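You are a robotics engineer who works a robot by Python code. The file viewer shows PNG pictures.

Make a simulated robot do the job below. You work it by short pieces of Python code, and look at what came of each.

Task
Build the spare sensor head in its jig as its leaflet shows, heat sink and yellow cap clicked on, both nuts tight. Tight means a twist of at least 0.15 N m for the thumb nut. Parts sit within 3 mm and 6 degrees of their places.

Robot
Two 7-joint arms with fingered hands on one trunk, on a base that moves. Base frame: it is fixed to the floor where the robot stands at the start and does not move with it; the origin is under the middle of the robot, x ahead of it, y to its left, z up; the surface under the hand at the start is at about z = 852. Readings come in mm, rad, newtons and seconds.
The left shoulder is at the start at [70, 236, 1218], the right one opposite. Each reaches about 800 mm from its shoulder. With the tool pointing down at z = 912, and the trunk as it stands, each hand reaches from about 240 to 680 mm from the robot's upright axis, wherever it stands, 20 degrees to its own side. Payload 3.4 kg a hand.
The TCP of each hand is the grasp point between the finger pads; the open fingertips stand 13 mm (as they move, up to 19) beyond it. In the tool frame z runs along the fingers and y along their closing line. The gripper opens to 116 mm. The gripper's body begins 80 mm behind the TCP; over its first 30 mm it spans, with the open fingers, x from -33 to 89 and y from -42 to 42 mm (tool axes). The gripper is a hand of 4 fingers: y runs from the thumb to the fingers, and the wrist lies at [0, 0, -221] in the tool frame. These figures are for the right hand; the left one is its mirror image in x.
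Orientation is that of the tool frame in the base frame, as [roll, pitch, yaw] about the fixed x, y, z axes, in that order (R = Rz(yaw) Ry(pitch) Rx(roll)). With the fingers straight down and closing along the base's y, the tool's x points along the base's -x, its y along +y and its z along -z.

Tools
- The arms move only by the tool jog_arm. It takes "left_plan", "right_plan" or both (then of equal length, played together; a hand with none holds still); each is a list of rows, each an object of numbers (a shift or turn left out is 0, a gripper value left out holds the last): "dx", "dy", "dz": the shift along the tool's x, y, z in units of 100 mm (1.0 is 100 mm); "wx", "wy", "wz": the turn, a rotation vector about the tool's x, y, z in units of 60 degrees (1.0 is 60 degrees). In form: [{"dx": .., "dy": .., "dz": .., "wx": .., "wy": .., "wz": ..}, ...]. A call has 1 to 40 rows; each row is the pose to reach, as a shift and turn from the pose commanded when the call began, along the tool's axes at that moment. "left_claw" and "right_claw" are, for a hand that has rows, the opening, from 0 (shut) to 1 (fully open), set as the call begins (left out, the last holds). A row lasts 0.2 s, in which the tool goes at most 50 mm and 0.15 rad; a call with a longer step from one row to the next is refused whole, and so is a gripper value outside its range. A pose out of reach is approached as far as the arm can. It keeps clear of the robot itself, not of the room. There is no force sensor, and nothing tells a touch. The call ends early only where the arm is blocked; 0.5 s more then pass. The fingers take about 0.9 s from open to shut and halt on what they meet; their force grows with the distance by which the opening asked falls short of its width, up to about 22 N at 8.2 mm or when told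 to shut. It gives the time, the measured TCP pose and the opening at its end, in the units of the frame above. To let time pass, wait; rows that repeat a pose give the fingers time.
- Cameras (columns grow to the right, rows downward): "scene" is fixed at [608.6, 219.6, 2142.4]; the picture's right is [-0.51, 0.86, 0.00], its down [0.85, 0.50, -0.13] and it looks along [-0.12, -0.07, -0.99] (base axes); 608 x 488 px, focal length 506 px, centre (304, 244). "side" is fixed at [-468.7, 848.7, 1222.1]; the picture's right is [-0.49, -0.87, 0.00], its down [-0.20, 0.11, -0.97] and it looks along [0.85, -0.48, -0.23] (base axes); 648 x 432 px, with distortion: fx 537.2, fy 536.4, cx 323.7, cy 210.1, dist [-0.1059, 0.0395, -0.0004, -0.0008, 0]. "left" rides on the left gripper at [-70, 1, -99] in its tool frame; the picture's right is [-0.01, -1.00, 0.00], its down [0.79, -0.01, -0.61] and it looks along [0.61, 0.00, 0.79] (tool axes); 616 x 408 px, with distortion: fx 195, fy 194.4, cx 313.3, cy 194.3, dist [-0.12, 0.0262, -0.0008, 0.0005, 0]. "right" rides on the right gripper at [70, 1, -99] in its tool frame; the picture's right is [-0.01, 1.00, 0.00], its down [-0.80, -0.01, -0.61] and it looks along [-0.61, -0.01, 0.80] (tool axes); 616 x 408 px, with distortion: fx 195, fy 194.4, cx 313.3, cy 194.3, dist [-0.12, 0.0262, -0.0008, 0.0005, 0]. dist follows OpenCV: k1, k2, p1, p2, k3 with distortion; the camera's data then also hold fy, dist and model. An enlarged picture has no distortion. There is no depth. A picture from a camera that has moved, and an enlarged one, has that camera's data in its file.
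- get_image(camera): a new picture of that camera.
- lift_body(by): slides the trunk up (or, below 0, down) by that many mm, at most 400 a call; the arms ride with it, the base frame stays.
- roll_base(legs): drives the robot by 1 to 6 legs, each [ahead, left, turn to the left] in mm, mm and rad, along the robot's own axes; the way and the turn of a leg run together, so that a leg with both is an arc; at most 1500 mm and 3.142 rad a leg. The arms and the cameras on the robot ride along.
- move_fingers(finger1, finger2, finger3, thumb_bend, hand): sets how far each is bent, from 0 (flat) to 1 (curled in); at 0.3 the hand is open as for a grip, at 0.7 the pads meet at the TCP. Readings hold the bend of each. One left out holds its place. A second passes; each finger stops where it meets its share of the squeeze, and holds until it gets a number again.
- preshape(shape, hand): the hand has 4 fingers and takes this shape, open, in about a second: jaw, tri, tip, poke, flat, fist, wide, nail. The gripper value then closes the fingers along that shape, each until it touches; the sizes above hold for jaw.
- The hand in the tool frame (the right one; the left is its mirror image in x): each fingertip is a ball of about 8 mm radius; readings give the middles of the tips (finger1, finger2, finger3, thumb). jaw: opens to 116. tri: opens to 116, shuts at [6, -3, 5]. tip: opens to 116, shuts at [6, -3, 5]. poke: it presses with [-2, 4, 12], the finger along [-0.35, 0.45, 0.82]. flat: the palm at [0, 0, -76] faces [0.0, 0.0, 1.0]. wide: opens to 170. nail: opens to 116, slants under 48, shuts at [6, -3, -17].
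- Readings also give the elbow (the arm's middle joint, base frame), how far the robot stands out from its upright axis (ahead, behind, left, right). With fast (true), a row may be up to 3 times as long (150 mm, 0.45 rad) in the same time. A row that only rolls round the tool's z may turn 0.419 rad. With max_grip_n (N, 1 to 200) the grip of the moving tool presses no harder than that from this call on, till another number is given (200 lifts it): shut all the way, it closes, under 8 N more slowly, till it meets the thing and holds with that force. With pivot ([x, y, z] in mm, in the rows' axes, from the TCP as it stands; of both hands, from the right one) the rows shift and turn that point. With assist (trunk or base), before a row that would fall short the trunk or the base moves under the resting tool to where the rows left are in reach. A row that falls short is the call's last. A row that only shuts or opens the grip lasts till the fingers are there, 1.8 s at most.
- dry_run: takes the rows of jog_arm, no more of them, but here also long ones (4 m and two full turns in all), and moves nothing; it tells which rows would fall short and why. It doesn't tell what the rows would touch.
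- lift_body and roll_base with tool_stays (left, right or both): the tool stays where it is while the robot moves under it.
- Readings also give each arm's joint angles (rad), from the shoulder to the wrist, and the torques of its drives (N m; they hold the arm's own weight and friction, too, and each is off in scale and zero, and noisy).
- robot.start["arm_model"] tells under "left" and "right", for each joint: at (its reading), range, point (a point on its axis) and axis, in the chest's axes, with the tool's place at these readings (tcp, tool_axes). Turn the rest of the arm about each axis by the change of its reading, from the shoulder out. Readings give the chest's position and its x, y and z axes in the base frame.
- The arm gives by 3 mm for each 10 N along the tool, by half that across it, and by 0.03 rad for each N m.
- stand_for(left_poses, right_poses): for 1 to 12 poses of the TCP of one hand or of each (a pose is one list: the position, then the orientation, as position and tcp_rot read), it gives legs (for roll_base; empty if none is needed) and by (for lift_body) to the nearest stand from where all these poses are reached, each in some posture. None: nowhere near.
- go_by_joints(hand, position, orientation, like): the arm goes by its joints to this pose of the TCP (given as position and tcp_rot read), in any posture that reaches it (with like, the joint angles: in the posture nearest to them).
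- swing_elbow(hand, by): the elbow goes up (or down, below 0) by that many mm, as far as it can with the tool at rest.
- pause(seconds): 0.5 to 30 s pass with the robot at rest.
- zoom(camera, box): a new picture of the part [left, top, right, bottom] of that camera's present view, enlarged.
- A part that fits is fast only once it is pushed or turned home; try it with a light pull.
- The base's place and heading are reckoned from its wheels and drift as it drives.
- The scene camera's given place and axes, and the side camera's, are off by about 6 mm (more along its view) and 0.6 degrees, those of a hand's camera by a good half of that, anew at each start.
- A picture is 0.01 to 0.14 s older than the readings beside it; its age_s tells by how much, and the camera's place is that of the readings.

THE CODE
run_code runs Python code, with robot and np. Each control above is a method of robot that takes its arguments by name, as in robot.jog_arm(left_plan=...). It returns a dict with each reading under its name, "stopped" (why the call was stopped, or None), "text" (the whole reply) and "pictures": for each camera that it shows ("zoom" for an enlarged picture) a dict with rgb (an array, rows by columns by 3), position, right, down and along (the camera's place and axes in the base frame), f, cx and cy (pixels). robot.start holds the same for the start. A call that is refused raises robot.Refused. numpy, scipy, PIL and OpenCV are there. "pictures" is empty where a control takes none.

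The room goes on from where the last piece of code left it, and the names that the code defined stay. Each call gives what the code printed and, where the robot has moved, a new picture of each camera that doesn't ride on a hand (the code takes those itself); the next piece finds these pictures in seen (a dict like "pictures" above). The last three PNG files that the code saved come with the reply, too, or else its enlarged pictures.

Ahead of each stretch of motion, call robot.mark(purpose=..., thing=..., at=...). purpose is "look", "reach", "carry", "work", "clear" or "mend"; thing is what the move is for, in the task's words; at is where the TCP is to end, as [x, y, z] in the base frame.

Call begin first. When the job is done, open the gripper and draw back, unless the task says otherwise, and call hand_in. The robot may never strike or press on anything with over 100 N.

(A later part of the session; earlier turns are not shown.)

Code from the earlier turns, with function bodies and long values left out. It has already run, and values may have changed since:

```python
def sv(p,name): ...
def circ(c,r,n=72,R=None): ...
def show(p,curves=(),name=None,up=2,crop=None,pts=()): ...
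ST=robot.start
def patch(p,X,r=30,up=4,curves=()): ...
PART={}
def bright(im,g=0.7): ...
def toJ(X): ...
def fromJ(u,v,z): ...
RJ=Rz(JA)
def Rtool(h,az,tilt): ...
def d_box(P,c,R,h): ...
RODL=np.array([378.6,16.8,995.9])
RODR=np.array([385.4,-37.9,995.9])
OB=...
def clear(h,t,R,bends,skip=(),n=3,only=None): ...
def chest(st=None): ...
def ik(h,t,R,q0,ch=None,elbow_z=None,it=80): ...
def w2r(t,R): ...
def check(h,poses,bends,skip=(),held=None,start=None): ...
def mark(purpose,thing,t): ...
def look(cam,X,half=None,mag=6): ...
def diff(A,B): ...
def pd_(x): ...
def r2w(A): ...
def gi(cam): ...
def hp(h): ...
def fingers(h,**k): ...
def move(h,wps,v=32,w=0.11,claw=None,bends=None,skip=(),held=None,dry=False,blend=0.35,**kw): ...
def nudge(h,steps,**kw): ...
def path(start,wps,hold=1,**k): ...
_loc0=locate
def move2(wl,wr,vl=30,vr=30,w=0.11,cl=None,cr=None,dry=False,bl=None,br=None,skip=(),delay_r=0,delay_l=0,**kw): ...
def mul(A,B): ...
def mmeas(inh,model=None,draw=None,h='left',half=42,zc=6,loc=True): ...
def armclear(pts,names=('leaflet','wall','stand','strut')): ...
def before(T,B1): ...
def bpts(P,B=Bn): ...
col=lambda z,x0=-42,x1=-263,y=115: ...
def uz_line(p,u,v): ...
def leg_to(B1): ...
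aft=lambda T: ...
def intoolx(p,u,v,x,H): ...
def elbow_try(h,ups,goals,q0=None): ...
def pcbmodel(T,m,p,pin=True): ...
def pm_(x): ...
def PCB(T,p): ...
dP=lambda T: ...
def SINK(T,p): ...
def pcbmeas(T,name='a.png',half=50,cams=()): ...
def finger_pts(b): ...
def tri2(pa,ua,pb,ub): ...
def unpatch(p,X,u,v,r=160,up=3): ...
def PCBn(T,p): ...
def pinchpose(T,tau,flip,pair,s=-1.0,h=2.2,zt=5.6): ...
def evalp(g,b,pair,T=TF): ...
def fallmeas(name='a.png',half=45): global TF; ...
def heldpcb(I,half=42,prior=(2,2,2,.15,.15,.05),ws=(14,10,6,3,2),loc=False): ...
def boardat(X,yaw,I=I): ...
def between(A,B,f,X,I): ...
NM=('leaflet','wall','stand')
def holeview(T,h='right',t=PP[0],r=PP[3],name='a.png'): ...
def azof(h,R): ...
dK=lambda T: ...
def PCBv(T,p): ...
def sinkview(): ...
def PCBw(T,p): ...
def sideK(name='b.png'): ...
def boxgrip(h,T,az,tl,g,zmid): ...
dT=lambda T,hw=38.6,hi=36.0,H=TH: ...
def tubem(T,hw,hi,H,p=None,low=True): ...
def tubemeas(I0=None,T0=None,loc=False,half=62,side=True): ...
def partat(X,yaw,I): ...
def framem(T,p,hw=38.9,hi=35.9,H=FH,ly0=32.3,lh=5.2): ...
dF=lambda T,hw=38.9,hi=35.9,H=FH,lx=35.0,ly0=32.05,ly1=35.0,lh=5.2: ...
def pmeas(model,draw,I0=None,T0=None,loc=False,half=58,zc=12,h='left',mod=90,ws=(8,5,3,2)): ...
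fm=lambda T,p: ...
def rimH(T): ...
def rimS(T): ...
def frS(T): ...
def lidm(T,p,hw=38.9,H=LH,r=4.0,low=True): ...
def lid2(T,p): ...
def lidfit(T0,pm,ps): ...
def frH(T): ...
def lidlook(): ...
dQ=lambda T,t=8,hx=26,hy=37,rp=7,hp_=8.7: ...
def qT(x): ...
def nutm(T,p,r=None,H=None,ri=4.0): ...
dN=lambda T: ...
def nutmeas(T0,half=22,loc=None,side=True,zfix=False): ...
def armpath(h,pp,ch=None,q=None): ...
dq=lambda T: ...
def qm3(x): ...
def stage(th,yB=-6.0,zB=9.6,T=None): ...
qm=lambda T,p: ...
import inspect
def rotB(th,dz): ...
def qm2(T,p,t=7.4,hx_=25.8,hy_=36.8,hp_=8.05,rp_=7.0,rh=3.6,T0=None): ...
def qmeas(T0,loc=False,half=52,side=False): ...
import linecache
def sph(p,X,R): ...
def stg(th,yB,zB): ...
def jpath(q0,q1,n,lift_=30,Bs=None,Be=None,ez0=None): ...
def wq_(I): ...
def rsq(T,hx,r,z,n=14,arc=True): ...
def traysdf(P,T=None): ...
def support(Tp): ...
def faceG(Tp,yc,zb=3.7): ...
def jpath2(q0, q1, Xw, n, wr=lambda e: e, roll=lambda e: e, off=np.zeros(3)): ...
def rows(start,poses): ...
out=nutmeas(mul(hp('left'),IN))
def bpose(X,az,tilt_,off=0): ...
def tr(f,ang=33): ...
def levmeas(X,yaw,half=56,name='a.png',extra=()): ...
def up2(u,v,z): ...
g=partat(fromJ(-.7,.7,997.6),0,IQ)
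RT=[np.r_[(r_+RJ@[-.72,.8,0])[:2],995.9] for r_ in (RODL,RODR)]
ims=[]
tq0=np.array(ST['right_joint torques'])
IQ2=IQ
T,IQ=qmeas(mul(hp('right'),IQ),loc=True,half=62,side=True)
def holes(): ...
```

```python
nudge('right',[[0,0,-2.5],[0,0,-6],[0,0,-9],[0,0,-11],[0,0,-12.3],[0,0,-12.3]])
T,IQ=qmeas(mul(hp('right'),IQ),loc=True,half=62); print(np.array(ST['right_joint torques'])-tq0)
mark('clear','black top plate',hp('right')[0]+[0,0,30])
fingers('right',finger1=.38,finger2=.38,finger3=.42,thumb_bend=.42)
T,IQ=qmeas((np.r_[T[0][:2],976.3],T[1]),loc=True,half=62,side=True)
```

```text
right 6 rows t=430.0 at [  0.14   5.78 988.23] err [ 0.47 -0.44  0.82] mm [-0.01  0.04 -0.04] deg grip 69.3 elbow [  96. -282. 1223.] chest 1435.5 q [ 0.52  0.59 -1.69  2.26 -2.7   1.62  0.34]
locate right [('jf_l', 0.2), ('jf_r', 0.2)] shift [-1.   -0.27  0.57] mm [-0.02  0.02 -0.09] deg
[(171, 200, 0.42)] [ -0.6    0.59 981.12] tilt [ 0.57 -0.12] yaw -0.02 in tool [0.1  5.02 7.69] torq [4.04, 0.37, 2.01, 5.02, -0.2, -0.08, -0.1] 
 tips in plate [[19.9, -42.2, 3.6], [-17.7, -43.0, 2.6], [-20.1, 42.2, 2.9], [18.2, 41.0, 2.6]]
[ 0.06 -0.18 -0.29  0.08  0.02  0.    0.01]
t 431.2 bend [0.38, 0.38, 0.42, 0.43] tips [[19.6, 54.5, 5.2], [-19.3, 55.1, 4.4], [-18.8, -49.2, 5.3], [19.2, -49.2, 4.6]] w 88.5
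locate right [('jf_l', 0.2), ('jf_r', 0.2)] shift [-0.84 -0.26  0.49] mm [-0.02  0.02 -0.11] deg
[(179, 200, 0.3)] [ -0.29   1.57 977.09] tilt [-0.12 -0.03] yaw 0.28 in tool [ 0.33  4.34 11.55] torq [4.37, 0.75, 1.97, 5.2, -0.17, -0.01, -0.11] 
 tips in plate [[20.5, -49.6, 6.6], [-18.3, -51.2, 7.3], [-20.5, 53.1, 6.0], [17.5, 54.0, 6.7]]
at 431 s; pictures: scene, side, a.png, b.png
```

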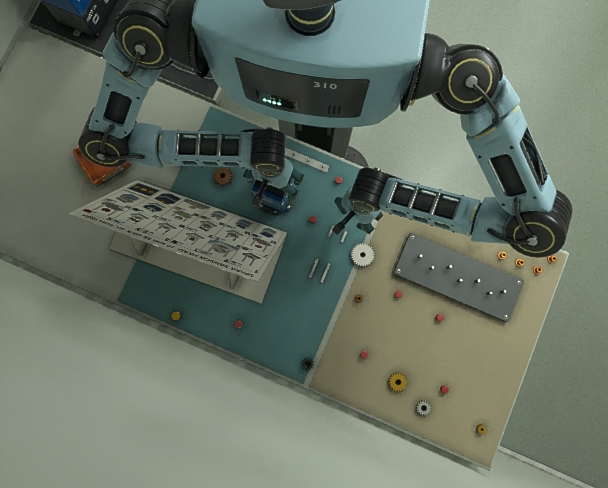

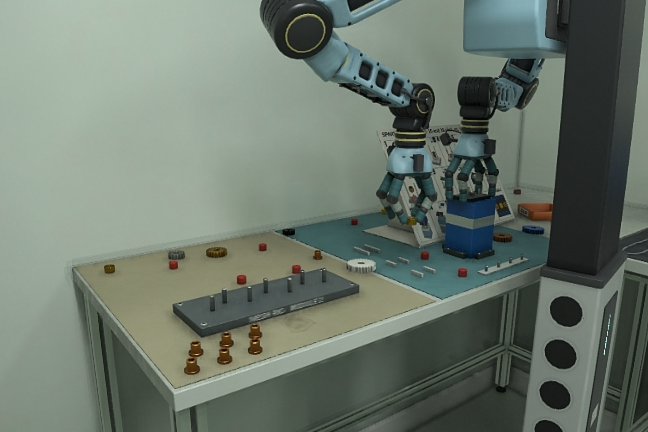

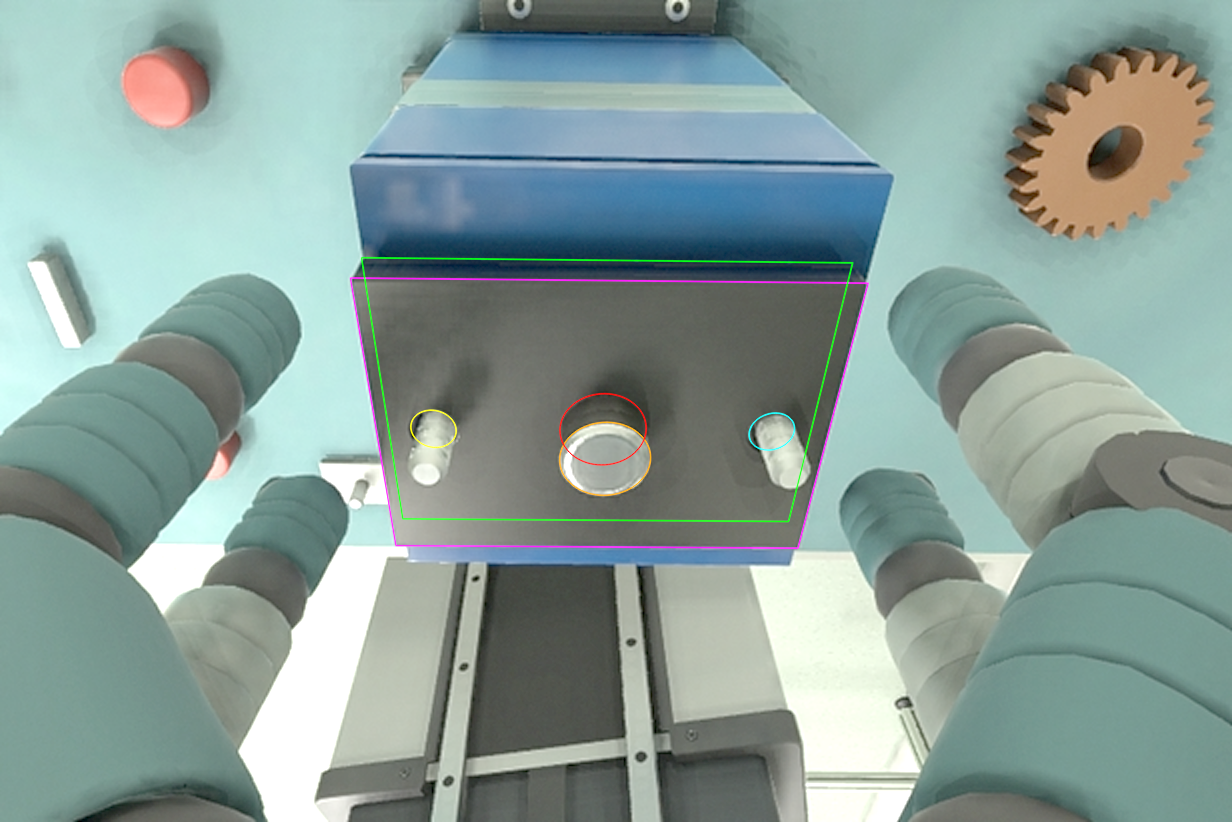

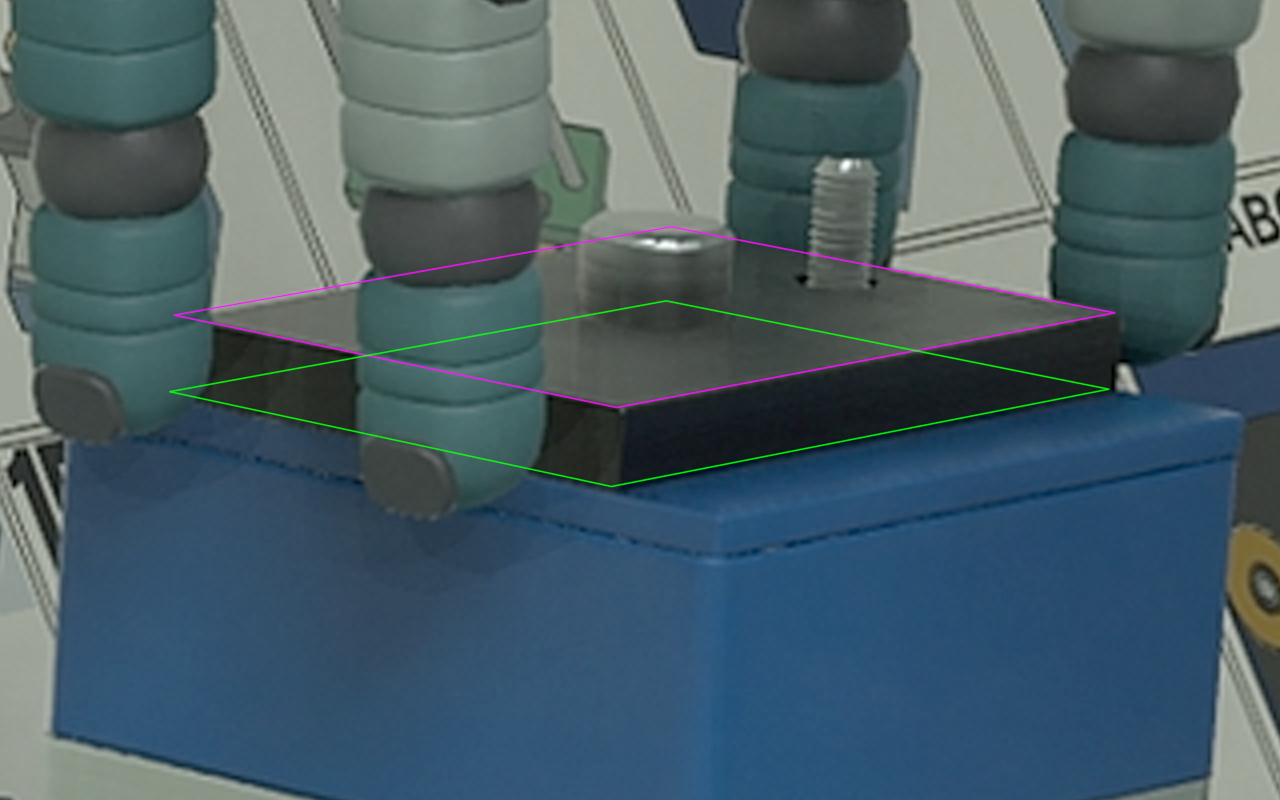

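```python
TPL=(fromJ(-.4,1.2,976.6),RJ.copy())
OB['plate']=lambda P:np.minimum(d_box(P,TPL[0]+[0,0,3.7],RJ,np.array([25.8,36.8,3.7])),np.maximum(np.linalg.norm((P-TPL[0])[:,:2],axis=1)-7,P[:,2]-992.1))
print(PART['cap'],toJ(np.r_[PART['cap'][:2],0]),PART['nut2'],toJ(np.r_[PART['nut2'][:2],0]))
f=gi('scene'); p=look('scene',fromJ(345,-103,865),half=42)
cur=[circ(np.r_[PART['cap'][:2],864.6],10.5),np.array([fromJ(442,v,850) for v in (-200,0)]),np.array([fromJ(425,v,850) for v in (-200,0)])]
sv(bright(show(p,cur)),'a.png'); pcap=p
for k in ('stand','strut'):
    if k in OB:
        g=np.array([[(u,v) for v in range(-400,140,10)] for u in range(80,430,10)]).reshape(-1,2)
        for z in (853,900,1000):
            P=np.array([fromJ(u,v,z) for u,v in g]); m=OB[k](P)<3
            if m.any(): print(k,z,g[m].min(0),g[m].max(0),sorted(set(g[m][:,1]))[:12])
```

```text
[782.81 -63.94 864.66  10.5  851.18] [ 391.08 -102.57    0.  ] [632.93 729.77 864.78  10.18 851.6 ] [340.45 703.58   0.  ]
stand 853 [  90 -350] [300  80] [np.int64(-350), np.int64(-340), np.int64(-330), np.int64(-320), np.int64(-310), np.int64(-300), np.int64(-290), np.int64(-280), np.int64(-270), np.int64(-260), np.int64(-250), np.int64(-240)]
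at 431 s; pictures: a.png
```

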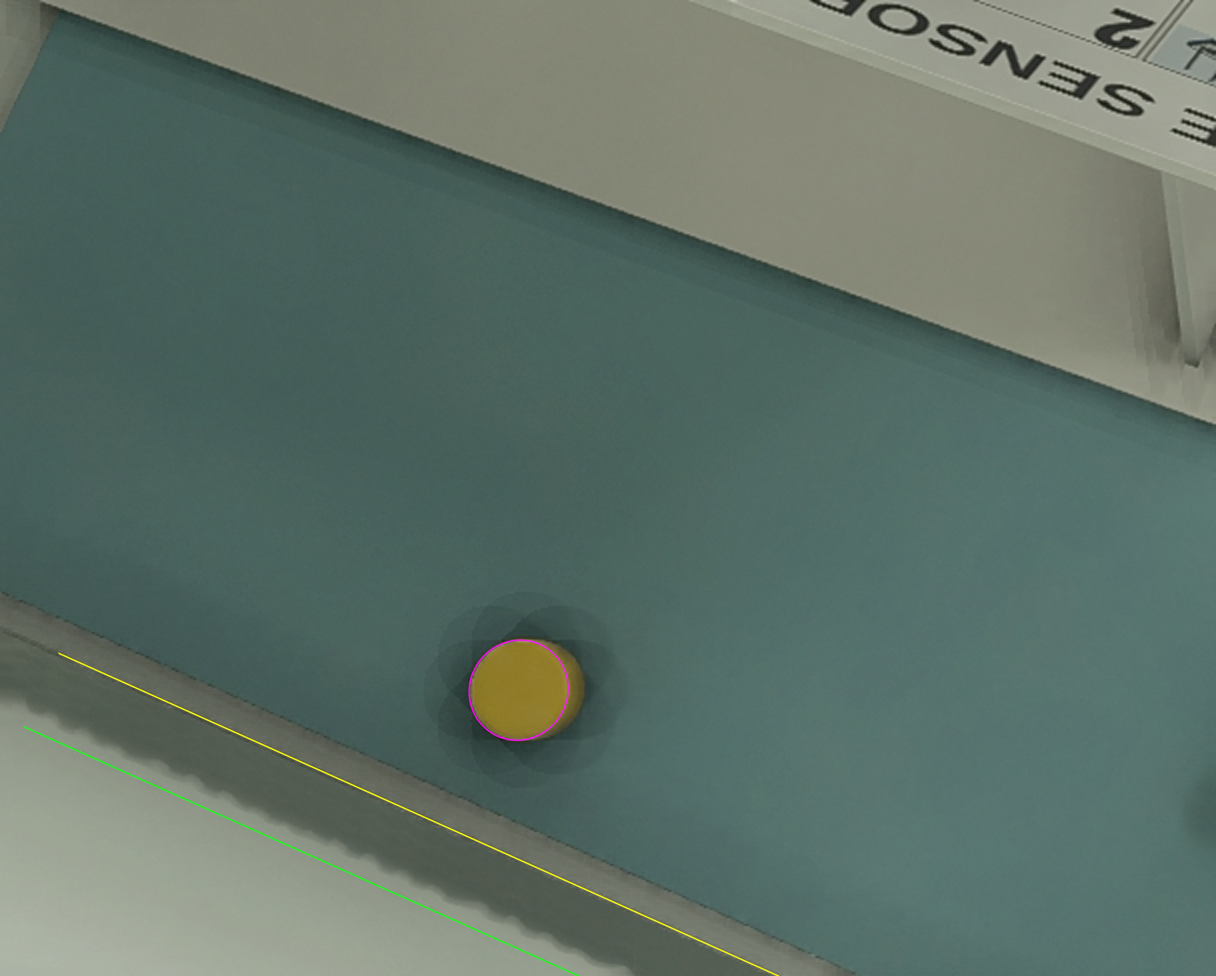

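```python
CAP=np.r_[(np.r_[PART['cap'][:2],0]+RJ@[0.5,1.5,0])[:2],851.6]
c0,C0=chest()
for az_ in (0,25,50):
    Gcap=bpose(CAP+[0,0,9.4],az_,0); print(az_,toJ(Gcap[0]),clear('right',*Gcap,[.56,.59,.59,.56],skip=('cap','table'),n=3))
Gcap=bpose(CAP+[0,0,9.4],20,0)
for dz in (0,-40):
    for ez in (-200,-170,-140,-110,-80):
        q_,e,pts=ik('right',*w2r(*Gcap),[1.2,0.8,-1.8,0.9,-1.3,0.8,1.9],(c0+[0,0,dz],C0),elbow_z=c0[2]+dz+ez,it=300)
        print(dz,ez,q_.round(2),round(e,1),toJ(r2w((pts[3],np.eye(3)))[0]).round(0),armclear(pts,NM))
HR=hp('right'); HL=hp('left')
Rc=Gcap[1]
wr=[(HR[0]+[0,0,26],HR[1]),(fromJ(62,-8,1035),Rtool('right',165,0)),(fromJ(135,-40,1110),Rtool('right',125,0)),(fromJ(215,-70,1158),Rtool('right',85,0)),(fromJ(345,-104,1150),Rtool('right',35,0)),(Gcap[0]+[-4,0,190],Rc),(Gcap[0]+[0,0,100],Rc)]
pp=move('right',wr,v=36,w=0.14,bends=[.38,.38,.42,.43],dry=True); print(armpath('right',pp))
for i in range(0,len(pp),3): print(toJ(pp[i][0]).round(0),end=' ')
```

```text
0 [ 372.58 -101.07  866.2 ] [(7.4, 'wall', [0.0, 0.0, -221.0]), (55.4, 'stand', [19.0, -28.0, 5.0]), (62.8, 'leaflet', [0.0, 0.0, -221.0])]
25 [ 374.36 -109.1   866.2 ] [(5.6, 'wall', [0.0, 0.0, -221.0]), (49.3, 'stand', [19.0, 33.0, -4.0]), (64.0, 'leaflet', [0.0, 0.0, -221.0])]
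50 [ 379.37 -115.62  866.2 ] [(0.6, 'wall', [0.0, 0.0, -221.0]), (46.2, 'stand', [19.0, 35.0, -10.0]), (68.4, 'leaflet', [0.0, 0.0, -221.0])]
0 -200 [ 0.64  0.39 -0.92  0.8  -2.33  1.13  1.76] 0.0 [ 135. -227. 1235.] [(113, 'leaflet'), (-5, 'leaflet')]
0 -170 [ 0.83  0.46 -1.43  0.8  -1.94  0.98  1.87] 0.0 [ 161. -235. 1265.] [(120, 'leaflet'), (11, 'leaflet')]
0 -140 [ 1.04  0.44 -1.94  0.8  -1.54  0.81  1.91] 0.0 [ 184. -226. 1295.] [(136, 'leaflet'), (23, 'wall')]
0 -110 [ 1.23  0.3  -2.53  0.8  -0.93  0.62  1.8 ] 0.0 [ 203. -192. 1325.] [(159, 'leaflet'), (23, 'wall')]
0 -80 [ 1.36  0.22 -2.55  0.89 -0.56  0.54  1.67] 149.3 [ 213. -169. 1354.] [(174, 'wall'), (15, 'wall')]
-40 -200 [ 0.59  0.47 -0.83  1.04 -2.38  1.28  1.82] 0.0 [ 128. -252. 1195.] [(95, 'leaflet'), (-22, 'leaflet')]
-40 -170 [ 0.77  0.56 -1.21  1.04 -2.11  1.15  1.93] 0.0 [ 152. -265. 1225.] [(95, 'leaflet'), (-5, 'leaflet')]
-40 -140 [ 0.96  0.59 -1.59  1.04 -1.86  1.01  2.  ] 0.0 [ 174. -266. 1255.] [(106, 'leaflet'), (11, 'leaflet')]
-40 -110 [ 1.15  0.56 -1.97  1.04 -1.6   0.86  2.03] 0.0 [ 194. -254. 1285.] [(124, 'leaflet'), (23, 'wall')]
-40 -80 [ 1.33  0.45 -2.37  1.04 -1.25  0.69  1.99] 0.0 [ 211. -228. 1315.] [(148, 'leaflet'), (23, 'wall')]
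clear [(4.7, 'plate', 0, [19.0, 55.0, 5.0]), (5.7, 'tubeJ', 0, [19.0, 55.0, 5.0]), (6.3, 'wall', 27, [0.0, 0.0, -221.0]), (11.0, 'leaflet', 12, [19.0, -47.0, 5.0])]
29 every row is in reach [ 0.58  0.56 -0.77  1.28 -2.36  1.45  1.89] 0.0 elbow [ 127. -277. 1244.]
((23, 'wall', 26), array([ 0.58,  0.56, -0.77,  1.28, -2.36,  1.45,  1.89]), array([ 127., -277., 1244.]))
[ -1.   6. 994.] [  49.   -5. 1031.] [  99.  -24. 1073.] [ 142.  -42. 1113.] [ 189.  -60. 1142.] [ 242.  -77. 1156.] [ 302.  -93. 1153.] [ 353. -105. 1120.] [ 371. -107. 1017.] [ 374. -108.  966.]
at 431 s; pictures: scene, side
```

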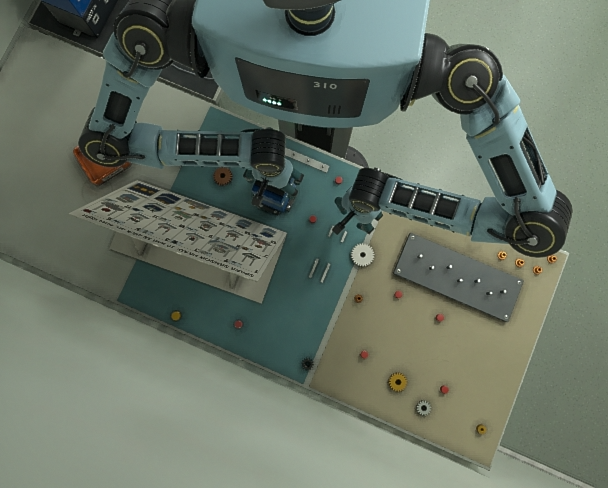

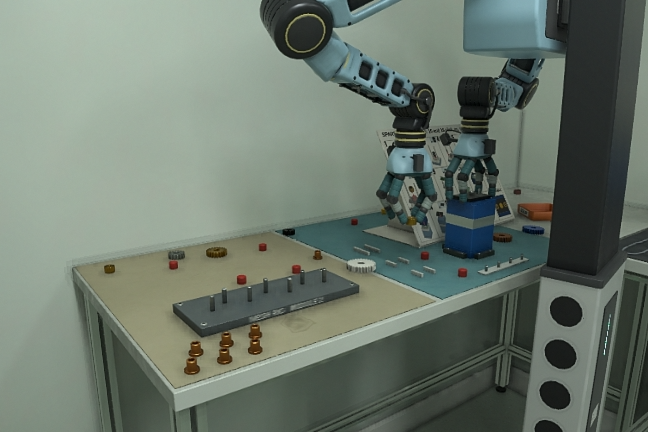

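```python
IN=out[1]; IN=(IN[0],IN[1])
def nutpose(X,az,I=None):
    I=I or IN; R=Rtool('left',az,0); return (np.array(X,float)-R@I[0],R)
Gcap=bpose(CAP+[0,0,9.4],10,0); Rc=Gcap[1]
up=(HR[0]+[0,0,26],HR[1])
wr=[(fromJ(58,-10,1040),Rtool('right',165,0)),(fromJ(125,-42,1118),Rtool('right',125,0)),(fromJ(205,-70,1166),Rtool('right',85,0)),(fromJ(335,-100,1155),Rtool('right',30,0)),(Gcap[0]+RJ@[-8,0,190],Rc),(Gcap[0]+RJ@[-4,0,100],Rc)]
hovN=nutpose(np.r_[RT[1][:2],1003],143)
wl=[nutpose(fromJ(-25,150,992),155),nutpose(fromJ(-8,50,1006),146),hovN]
print(check('right',path(up,wr,v=36,w=.14),[.52]*4,start=up)[:3])
move2(wl,[up]+wr,vl=20,vr=36,w=0.14,dry=True,bl=[.58,.64,.64,.58],br=[.4]*4,delay_l=12)
```

```text
[(11.1, 'wall', 27, [0.0, 0.0, -221.0]), (11.6, 'rodR', 1, [-19.0, 34.0, 5.0]), (12.6, 'rodL', 1, [-19.0, -34.0, 5.0])]
L clear [(10.2, 'rodL', 21, [-19.0, -25.0, 5.0]), (12.4, 'rodR', 26, [19.0, -17.0, 5.0]), (13.6, 'plate', 28, [19.0, 17.0, 5.0])]
R clear [(1.8, 'plate', 0, [19.0, 52.0, 5.0]), (3.9, 'tubeJ', 0, [19.0, 52.0, 5.0]), (11.1, 'wall', 28, [0.0, 0.0, -221.0])]
30 hands apart 87 every row is in reach
left fingertips at the last pose, as now bent (base frame): [[431.0, -35.0, 1012.0], [394.0, -25.0, 1010.0], [378.0, -52.0, 1010.0], [406.0, -79.0, 1011.0]]
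right fingertips at the last pose, as now bent (base frame): [[727.0, -20.0, 963.0], [763.0, -9.0, 963.0], [795.0, -108.0, 963.0], [758.0, -119.0, 964.0]]
left [ 0.94 -0.12 -1.88  1.79 -2.23  1.53 -0.43] 0.0 elbow [  58.  262. 1271.]
right [ 0.55  0.55 -0.74  1.31 -2.38  1.47  2.07] 0.0 elbow [ 123. -276. 1240.]
at 431 s; pictures: scene, side
```

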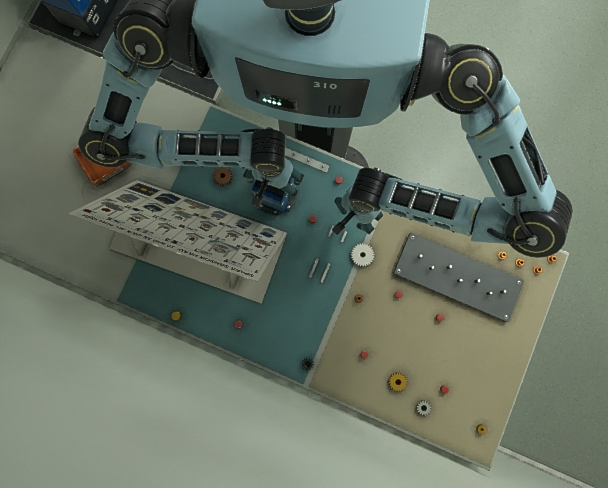

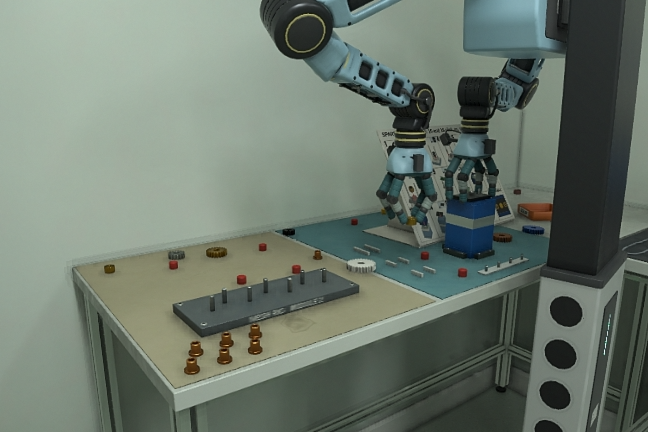

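```python
mark('clear','black top plate',up[0])
move('right',[(HR[0]+[0,0,28],HR[1])],v=14)
mark('carry','thumb nut',nutpose(np.r_[RT[1][:2],984],143)[0])
move2(wl,wr,vl=20,vr=36,w=0.14,delay_l=10,cr=0.48)
print(ST['right_fingertips'])
TN,IN2=nutmeas(mul(hp('left'),IN),loc=fromJ(0,0,865)); print(pd_(diff(IN2,IN)))
```

```text
right 5 rows t=432.4 at [  -1.26    6.82 1015.83] err [-1.24  0.57  0.11] mm [ 0.08  0.04 -0.01] deg grip 88.4 elbow [ 116. -276. 1232.] chest 1435.5 q [ 0.61  0.57 -1.72  2.34 -2.62  1.68  0.41]
left 29 rows t=439.3 at [  14.5   -39.08 1016.08] err [-0.81 -0.14 -0.21] mm [0.17 0.24 0.08] deg grip 35.9 elbow [  60.  262. 1268.] chest 1435.8 q [ 0.93 -0.14 -1.89  1.78 -2.23  1.53 -0.42]
right 29 rows t=439.3 at [ 370.35 -104.92  967.72] err [0.75 0.01 1.57] mm [ 0.   -0.25  0.24] deg grip 55.9 elbow [ 140. -291. 1263.] chest 1435.8 q [ 0.66  0.65 -0.95  1.34 -2.23  1.39  2.16]
[[19.0, 35.5, -9.1], [-18.6, 35.6, -8.5], [-19.8, -34.8, -9.4], [17.8, -34.8, -8.8]]
locate left [('jf_l', 0.1), ('jf_r', 0.1), ('jr_f', 0.1), ('jr_n', 0.2)] shift [-0.1  -1.81  1.12] mm [-0.09  0.04 -0.27] deg
[(102, 114, 0.28)] [  -0.71  -29.54 1001.29] tilt [ 0.08 -0.23] in tool [18.58  0.01 16.04] torq [5.95, -4.49, 4.5, 2.71, -0.02, -0.02, -0.06] 
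 tips [[18.7, 15.5, 6.1], [18.9, -16.0, 5.6]]
[-0.08  0.03  0.11] mm [-0.09 -0.2  -0.27] deg
at 439 s; pictures: scene, side, a.png, b.png
```

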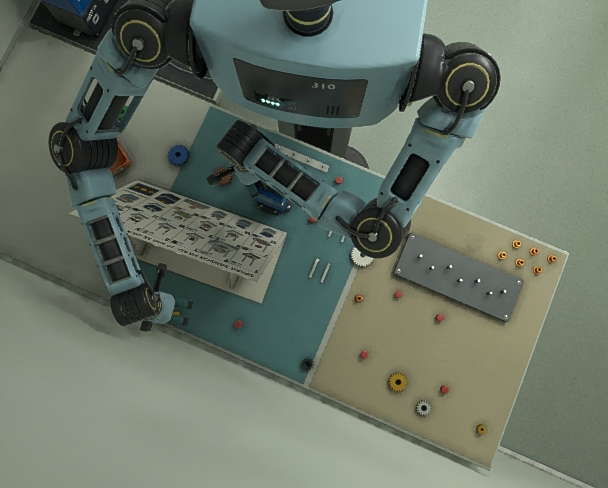

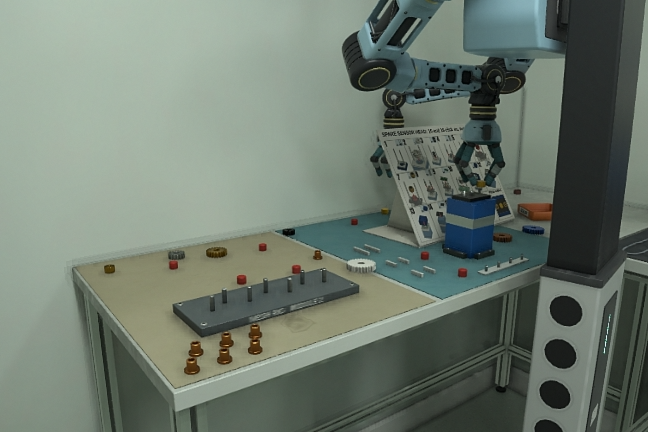

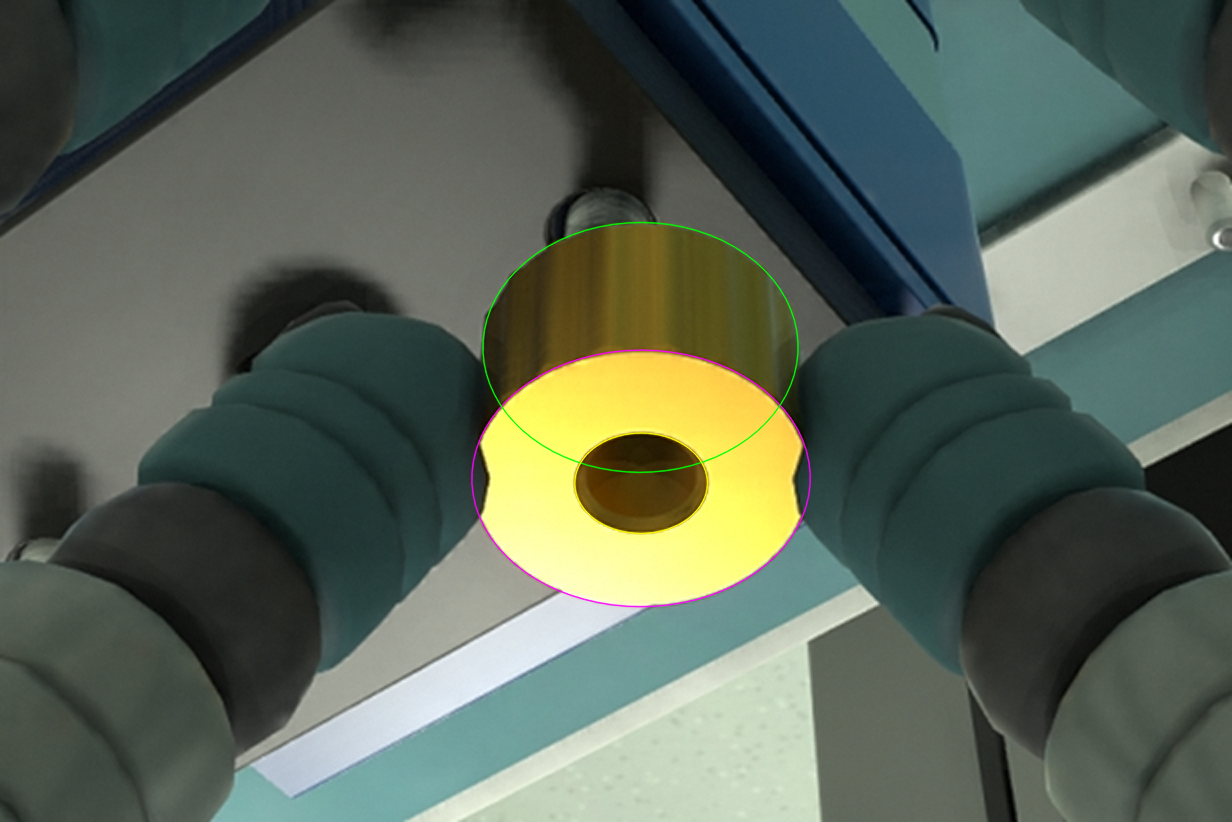

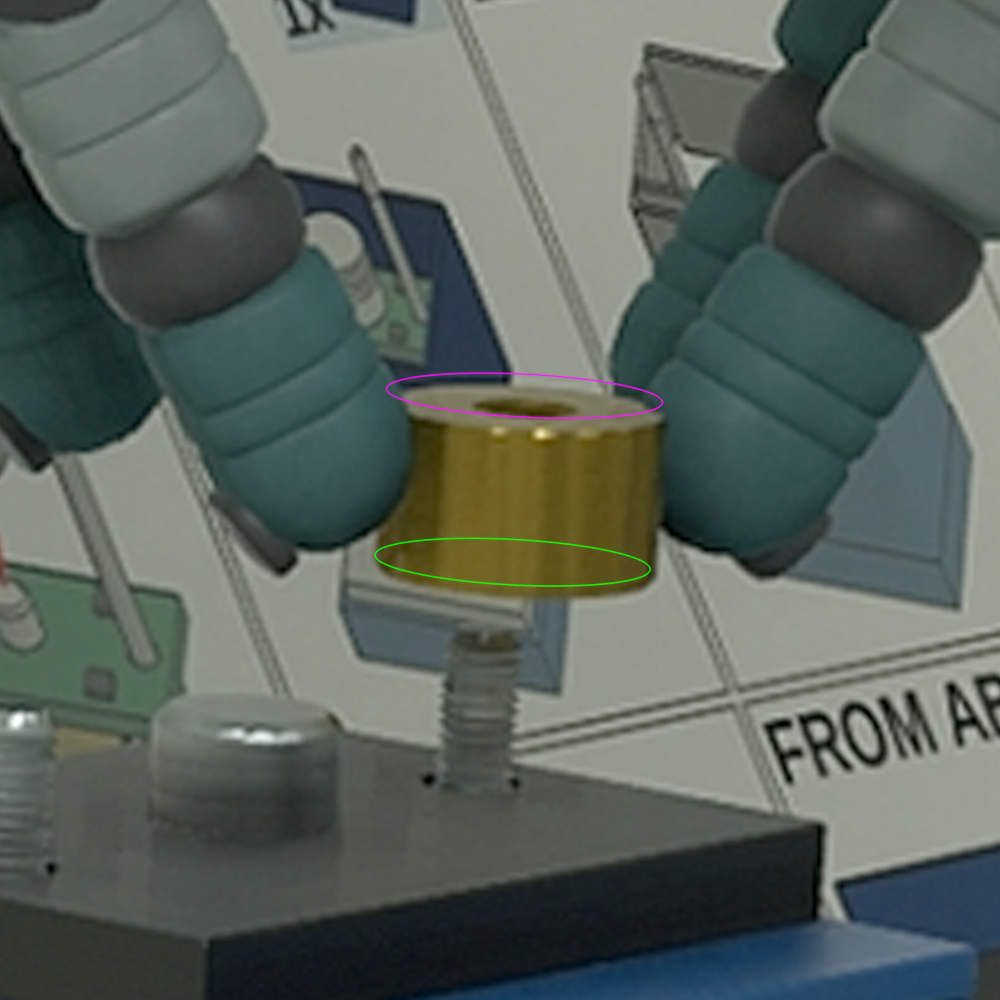

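```python
IN=IN2
move('left',[nutpose(np.r_[RT[1][:2],997.6],143)],v=2.5)
def nutlook(az=None):
    global TN
    TN,I=nutmeas(mul(hp('left'),IN),loc=fromJ(0,0,865),half=26)
    pm,ps=nutmeas.P; r_=ROD_
    cur=dN(TN)+[circ(np.r_[r_[:2],984.0],2.9),circ(np.r_[r_[:2],984.0],3.6)]
    im=show(pm,cur).astype(float); sv(np.clip((im/255)**0.7*290,0,255).astype(np.uint8),'a.png')
    print('offset from rod',(RJ.T@(TN[0]-r_)).round(2),'in-hand change',pd_(diff(I,IN))); return I
ROD_=RT[1]; I=nutlook(); tqL=np.array(ST['left_joint torques'])
```

```text
left 5 rows t=440.5 at [  14.88  -36.07 1011.64] err [ 0.25  0.85 -1.37] mm [ 0.2  -0.08  0.01] deg grip 35.9 elbow [  59.  265. 1270.] chest 1435.8 q [ 0.94 -0.12 -1.9   1.79 -2.24  1.52 -0.41]
locate left [('jf_l', 0.1), ('jf_r', 0.3), ('jr_f', 0.2), ('jr_n', 0.2)] shift [ 0.12 -1.16  2.21] mm [-0.08  0.03 -0.28] deg
[(104, 114, 0.31)] [  0.17 -25.95 997.81] tilt [-0.41 -0.04] in tool [18.58  0.06 15.97] torq [5.52, -5.33, 4.3, 2.53, -0.1, -0.1, -0.07] 
 tips [[18.7, 15.5, 6.1], [18.9, -16.0, 5.6]]
offset from rod [0.96 0.85 1.91] in-hand change [-0.01  0.05 -0.07] mm [ 0.01  0.1  -0.28] deg
at 441 s; pictures: scene, side, b.png, a.png
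```

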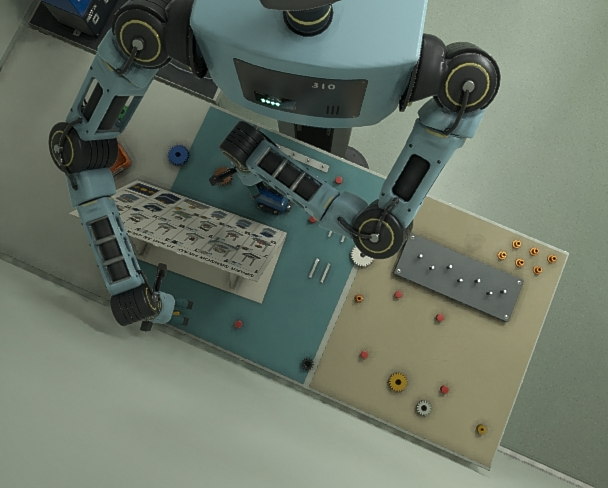

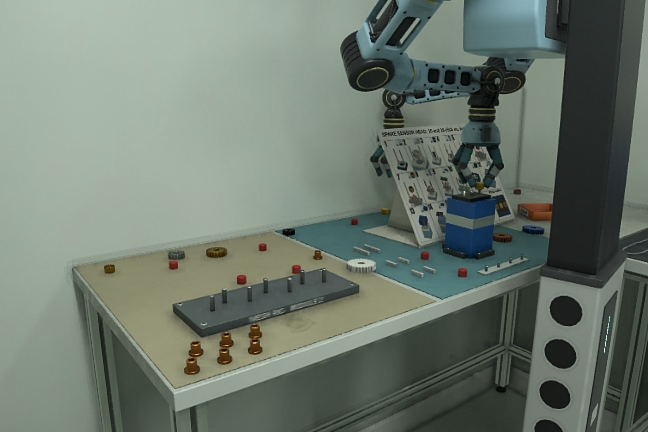

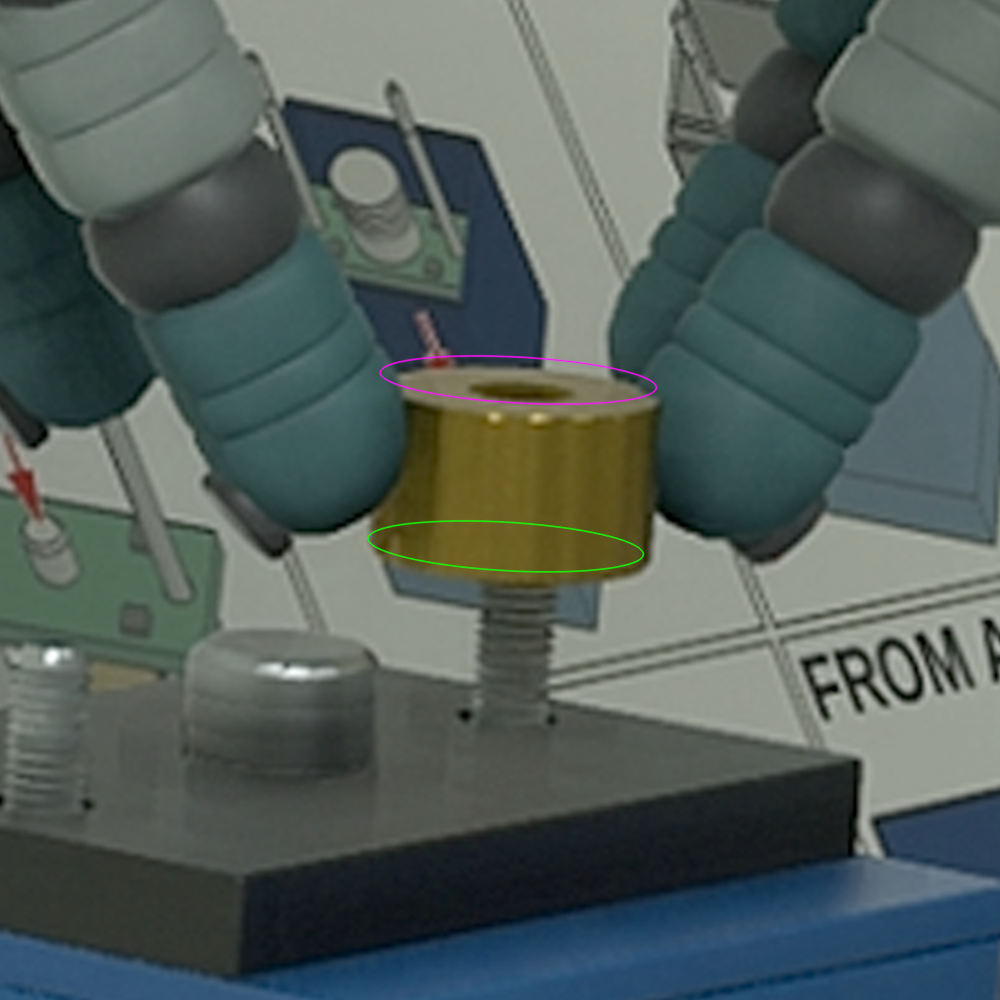

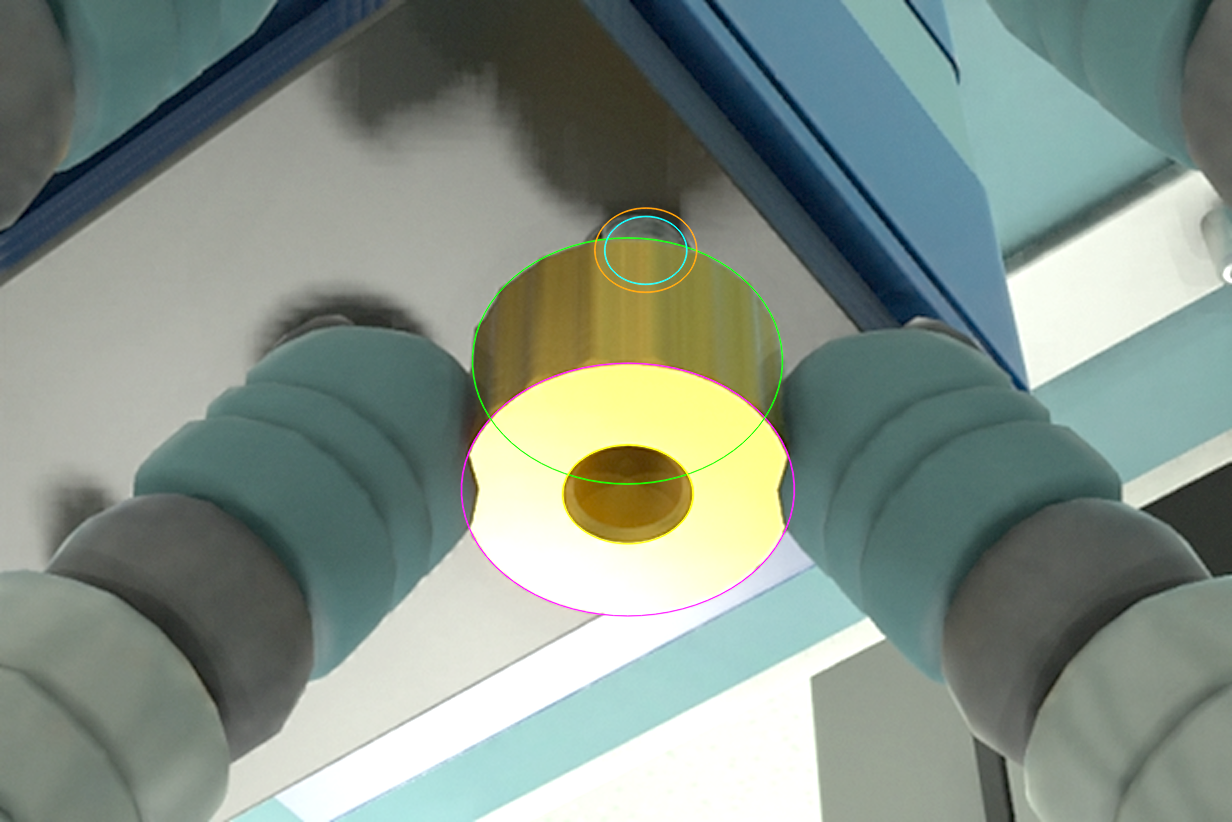

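```python
mark('work','thumb nut',nutpose(np.r_[RT[1][:2],984],143)[0])
nudge('left',[[-.6,-.45,-.3],[-.7,-.5,-1.3],[-.7,-.5,-2.6],[-.7,-.5,-3.8],[-.7,-.5,-3.8]])
I=nutlook(); print(np.array(ST['left_joint torques'])-tqL)
```

```text
left 5 rows t=441.7 at [  14.68  -36.45 1009.16] err [ 0.72  1.18 -0.34] mm [ 0.2  -0.05  0.03] deg grip 35.9 elbow [  57.  263. 1267.] chest 1435.8 q [ 0.93 -0.13 -1.91  1.78 -2.25  1.51 -0.41]
locate left [('jf_l', 0.2), ('jf_r', 0.1), ('jr_f', 0.2), ('jr_n', 0.1)] shift [ 0.3  -1.8   1.51] mm [-0.09  0.01 -0.27] deg
[(102, 114, 0.26)] [  0.18 -27.11 994.64] tilt [-0.63  0.15] in tool [18.42  0.01 15.96] torq [5.56, -5.4, 4.26, 2.41, -0.06, -0.08, -0.07] 
 tips [[18.7, 15.5, 6.1], [18.9, -16.0, 5.6]]
offset from rod [ 0.96 -0.31 -1.26] in-hand change [-0.17 -0.   -0.08] mm [ 0.04 -0.19 -0.27] deg
[ 0.04 -0.07 -0.04 -0.12  0.04  0.02  0.  ]
at 442 s; pictures: scene, side, b.png, a.png
```

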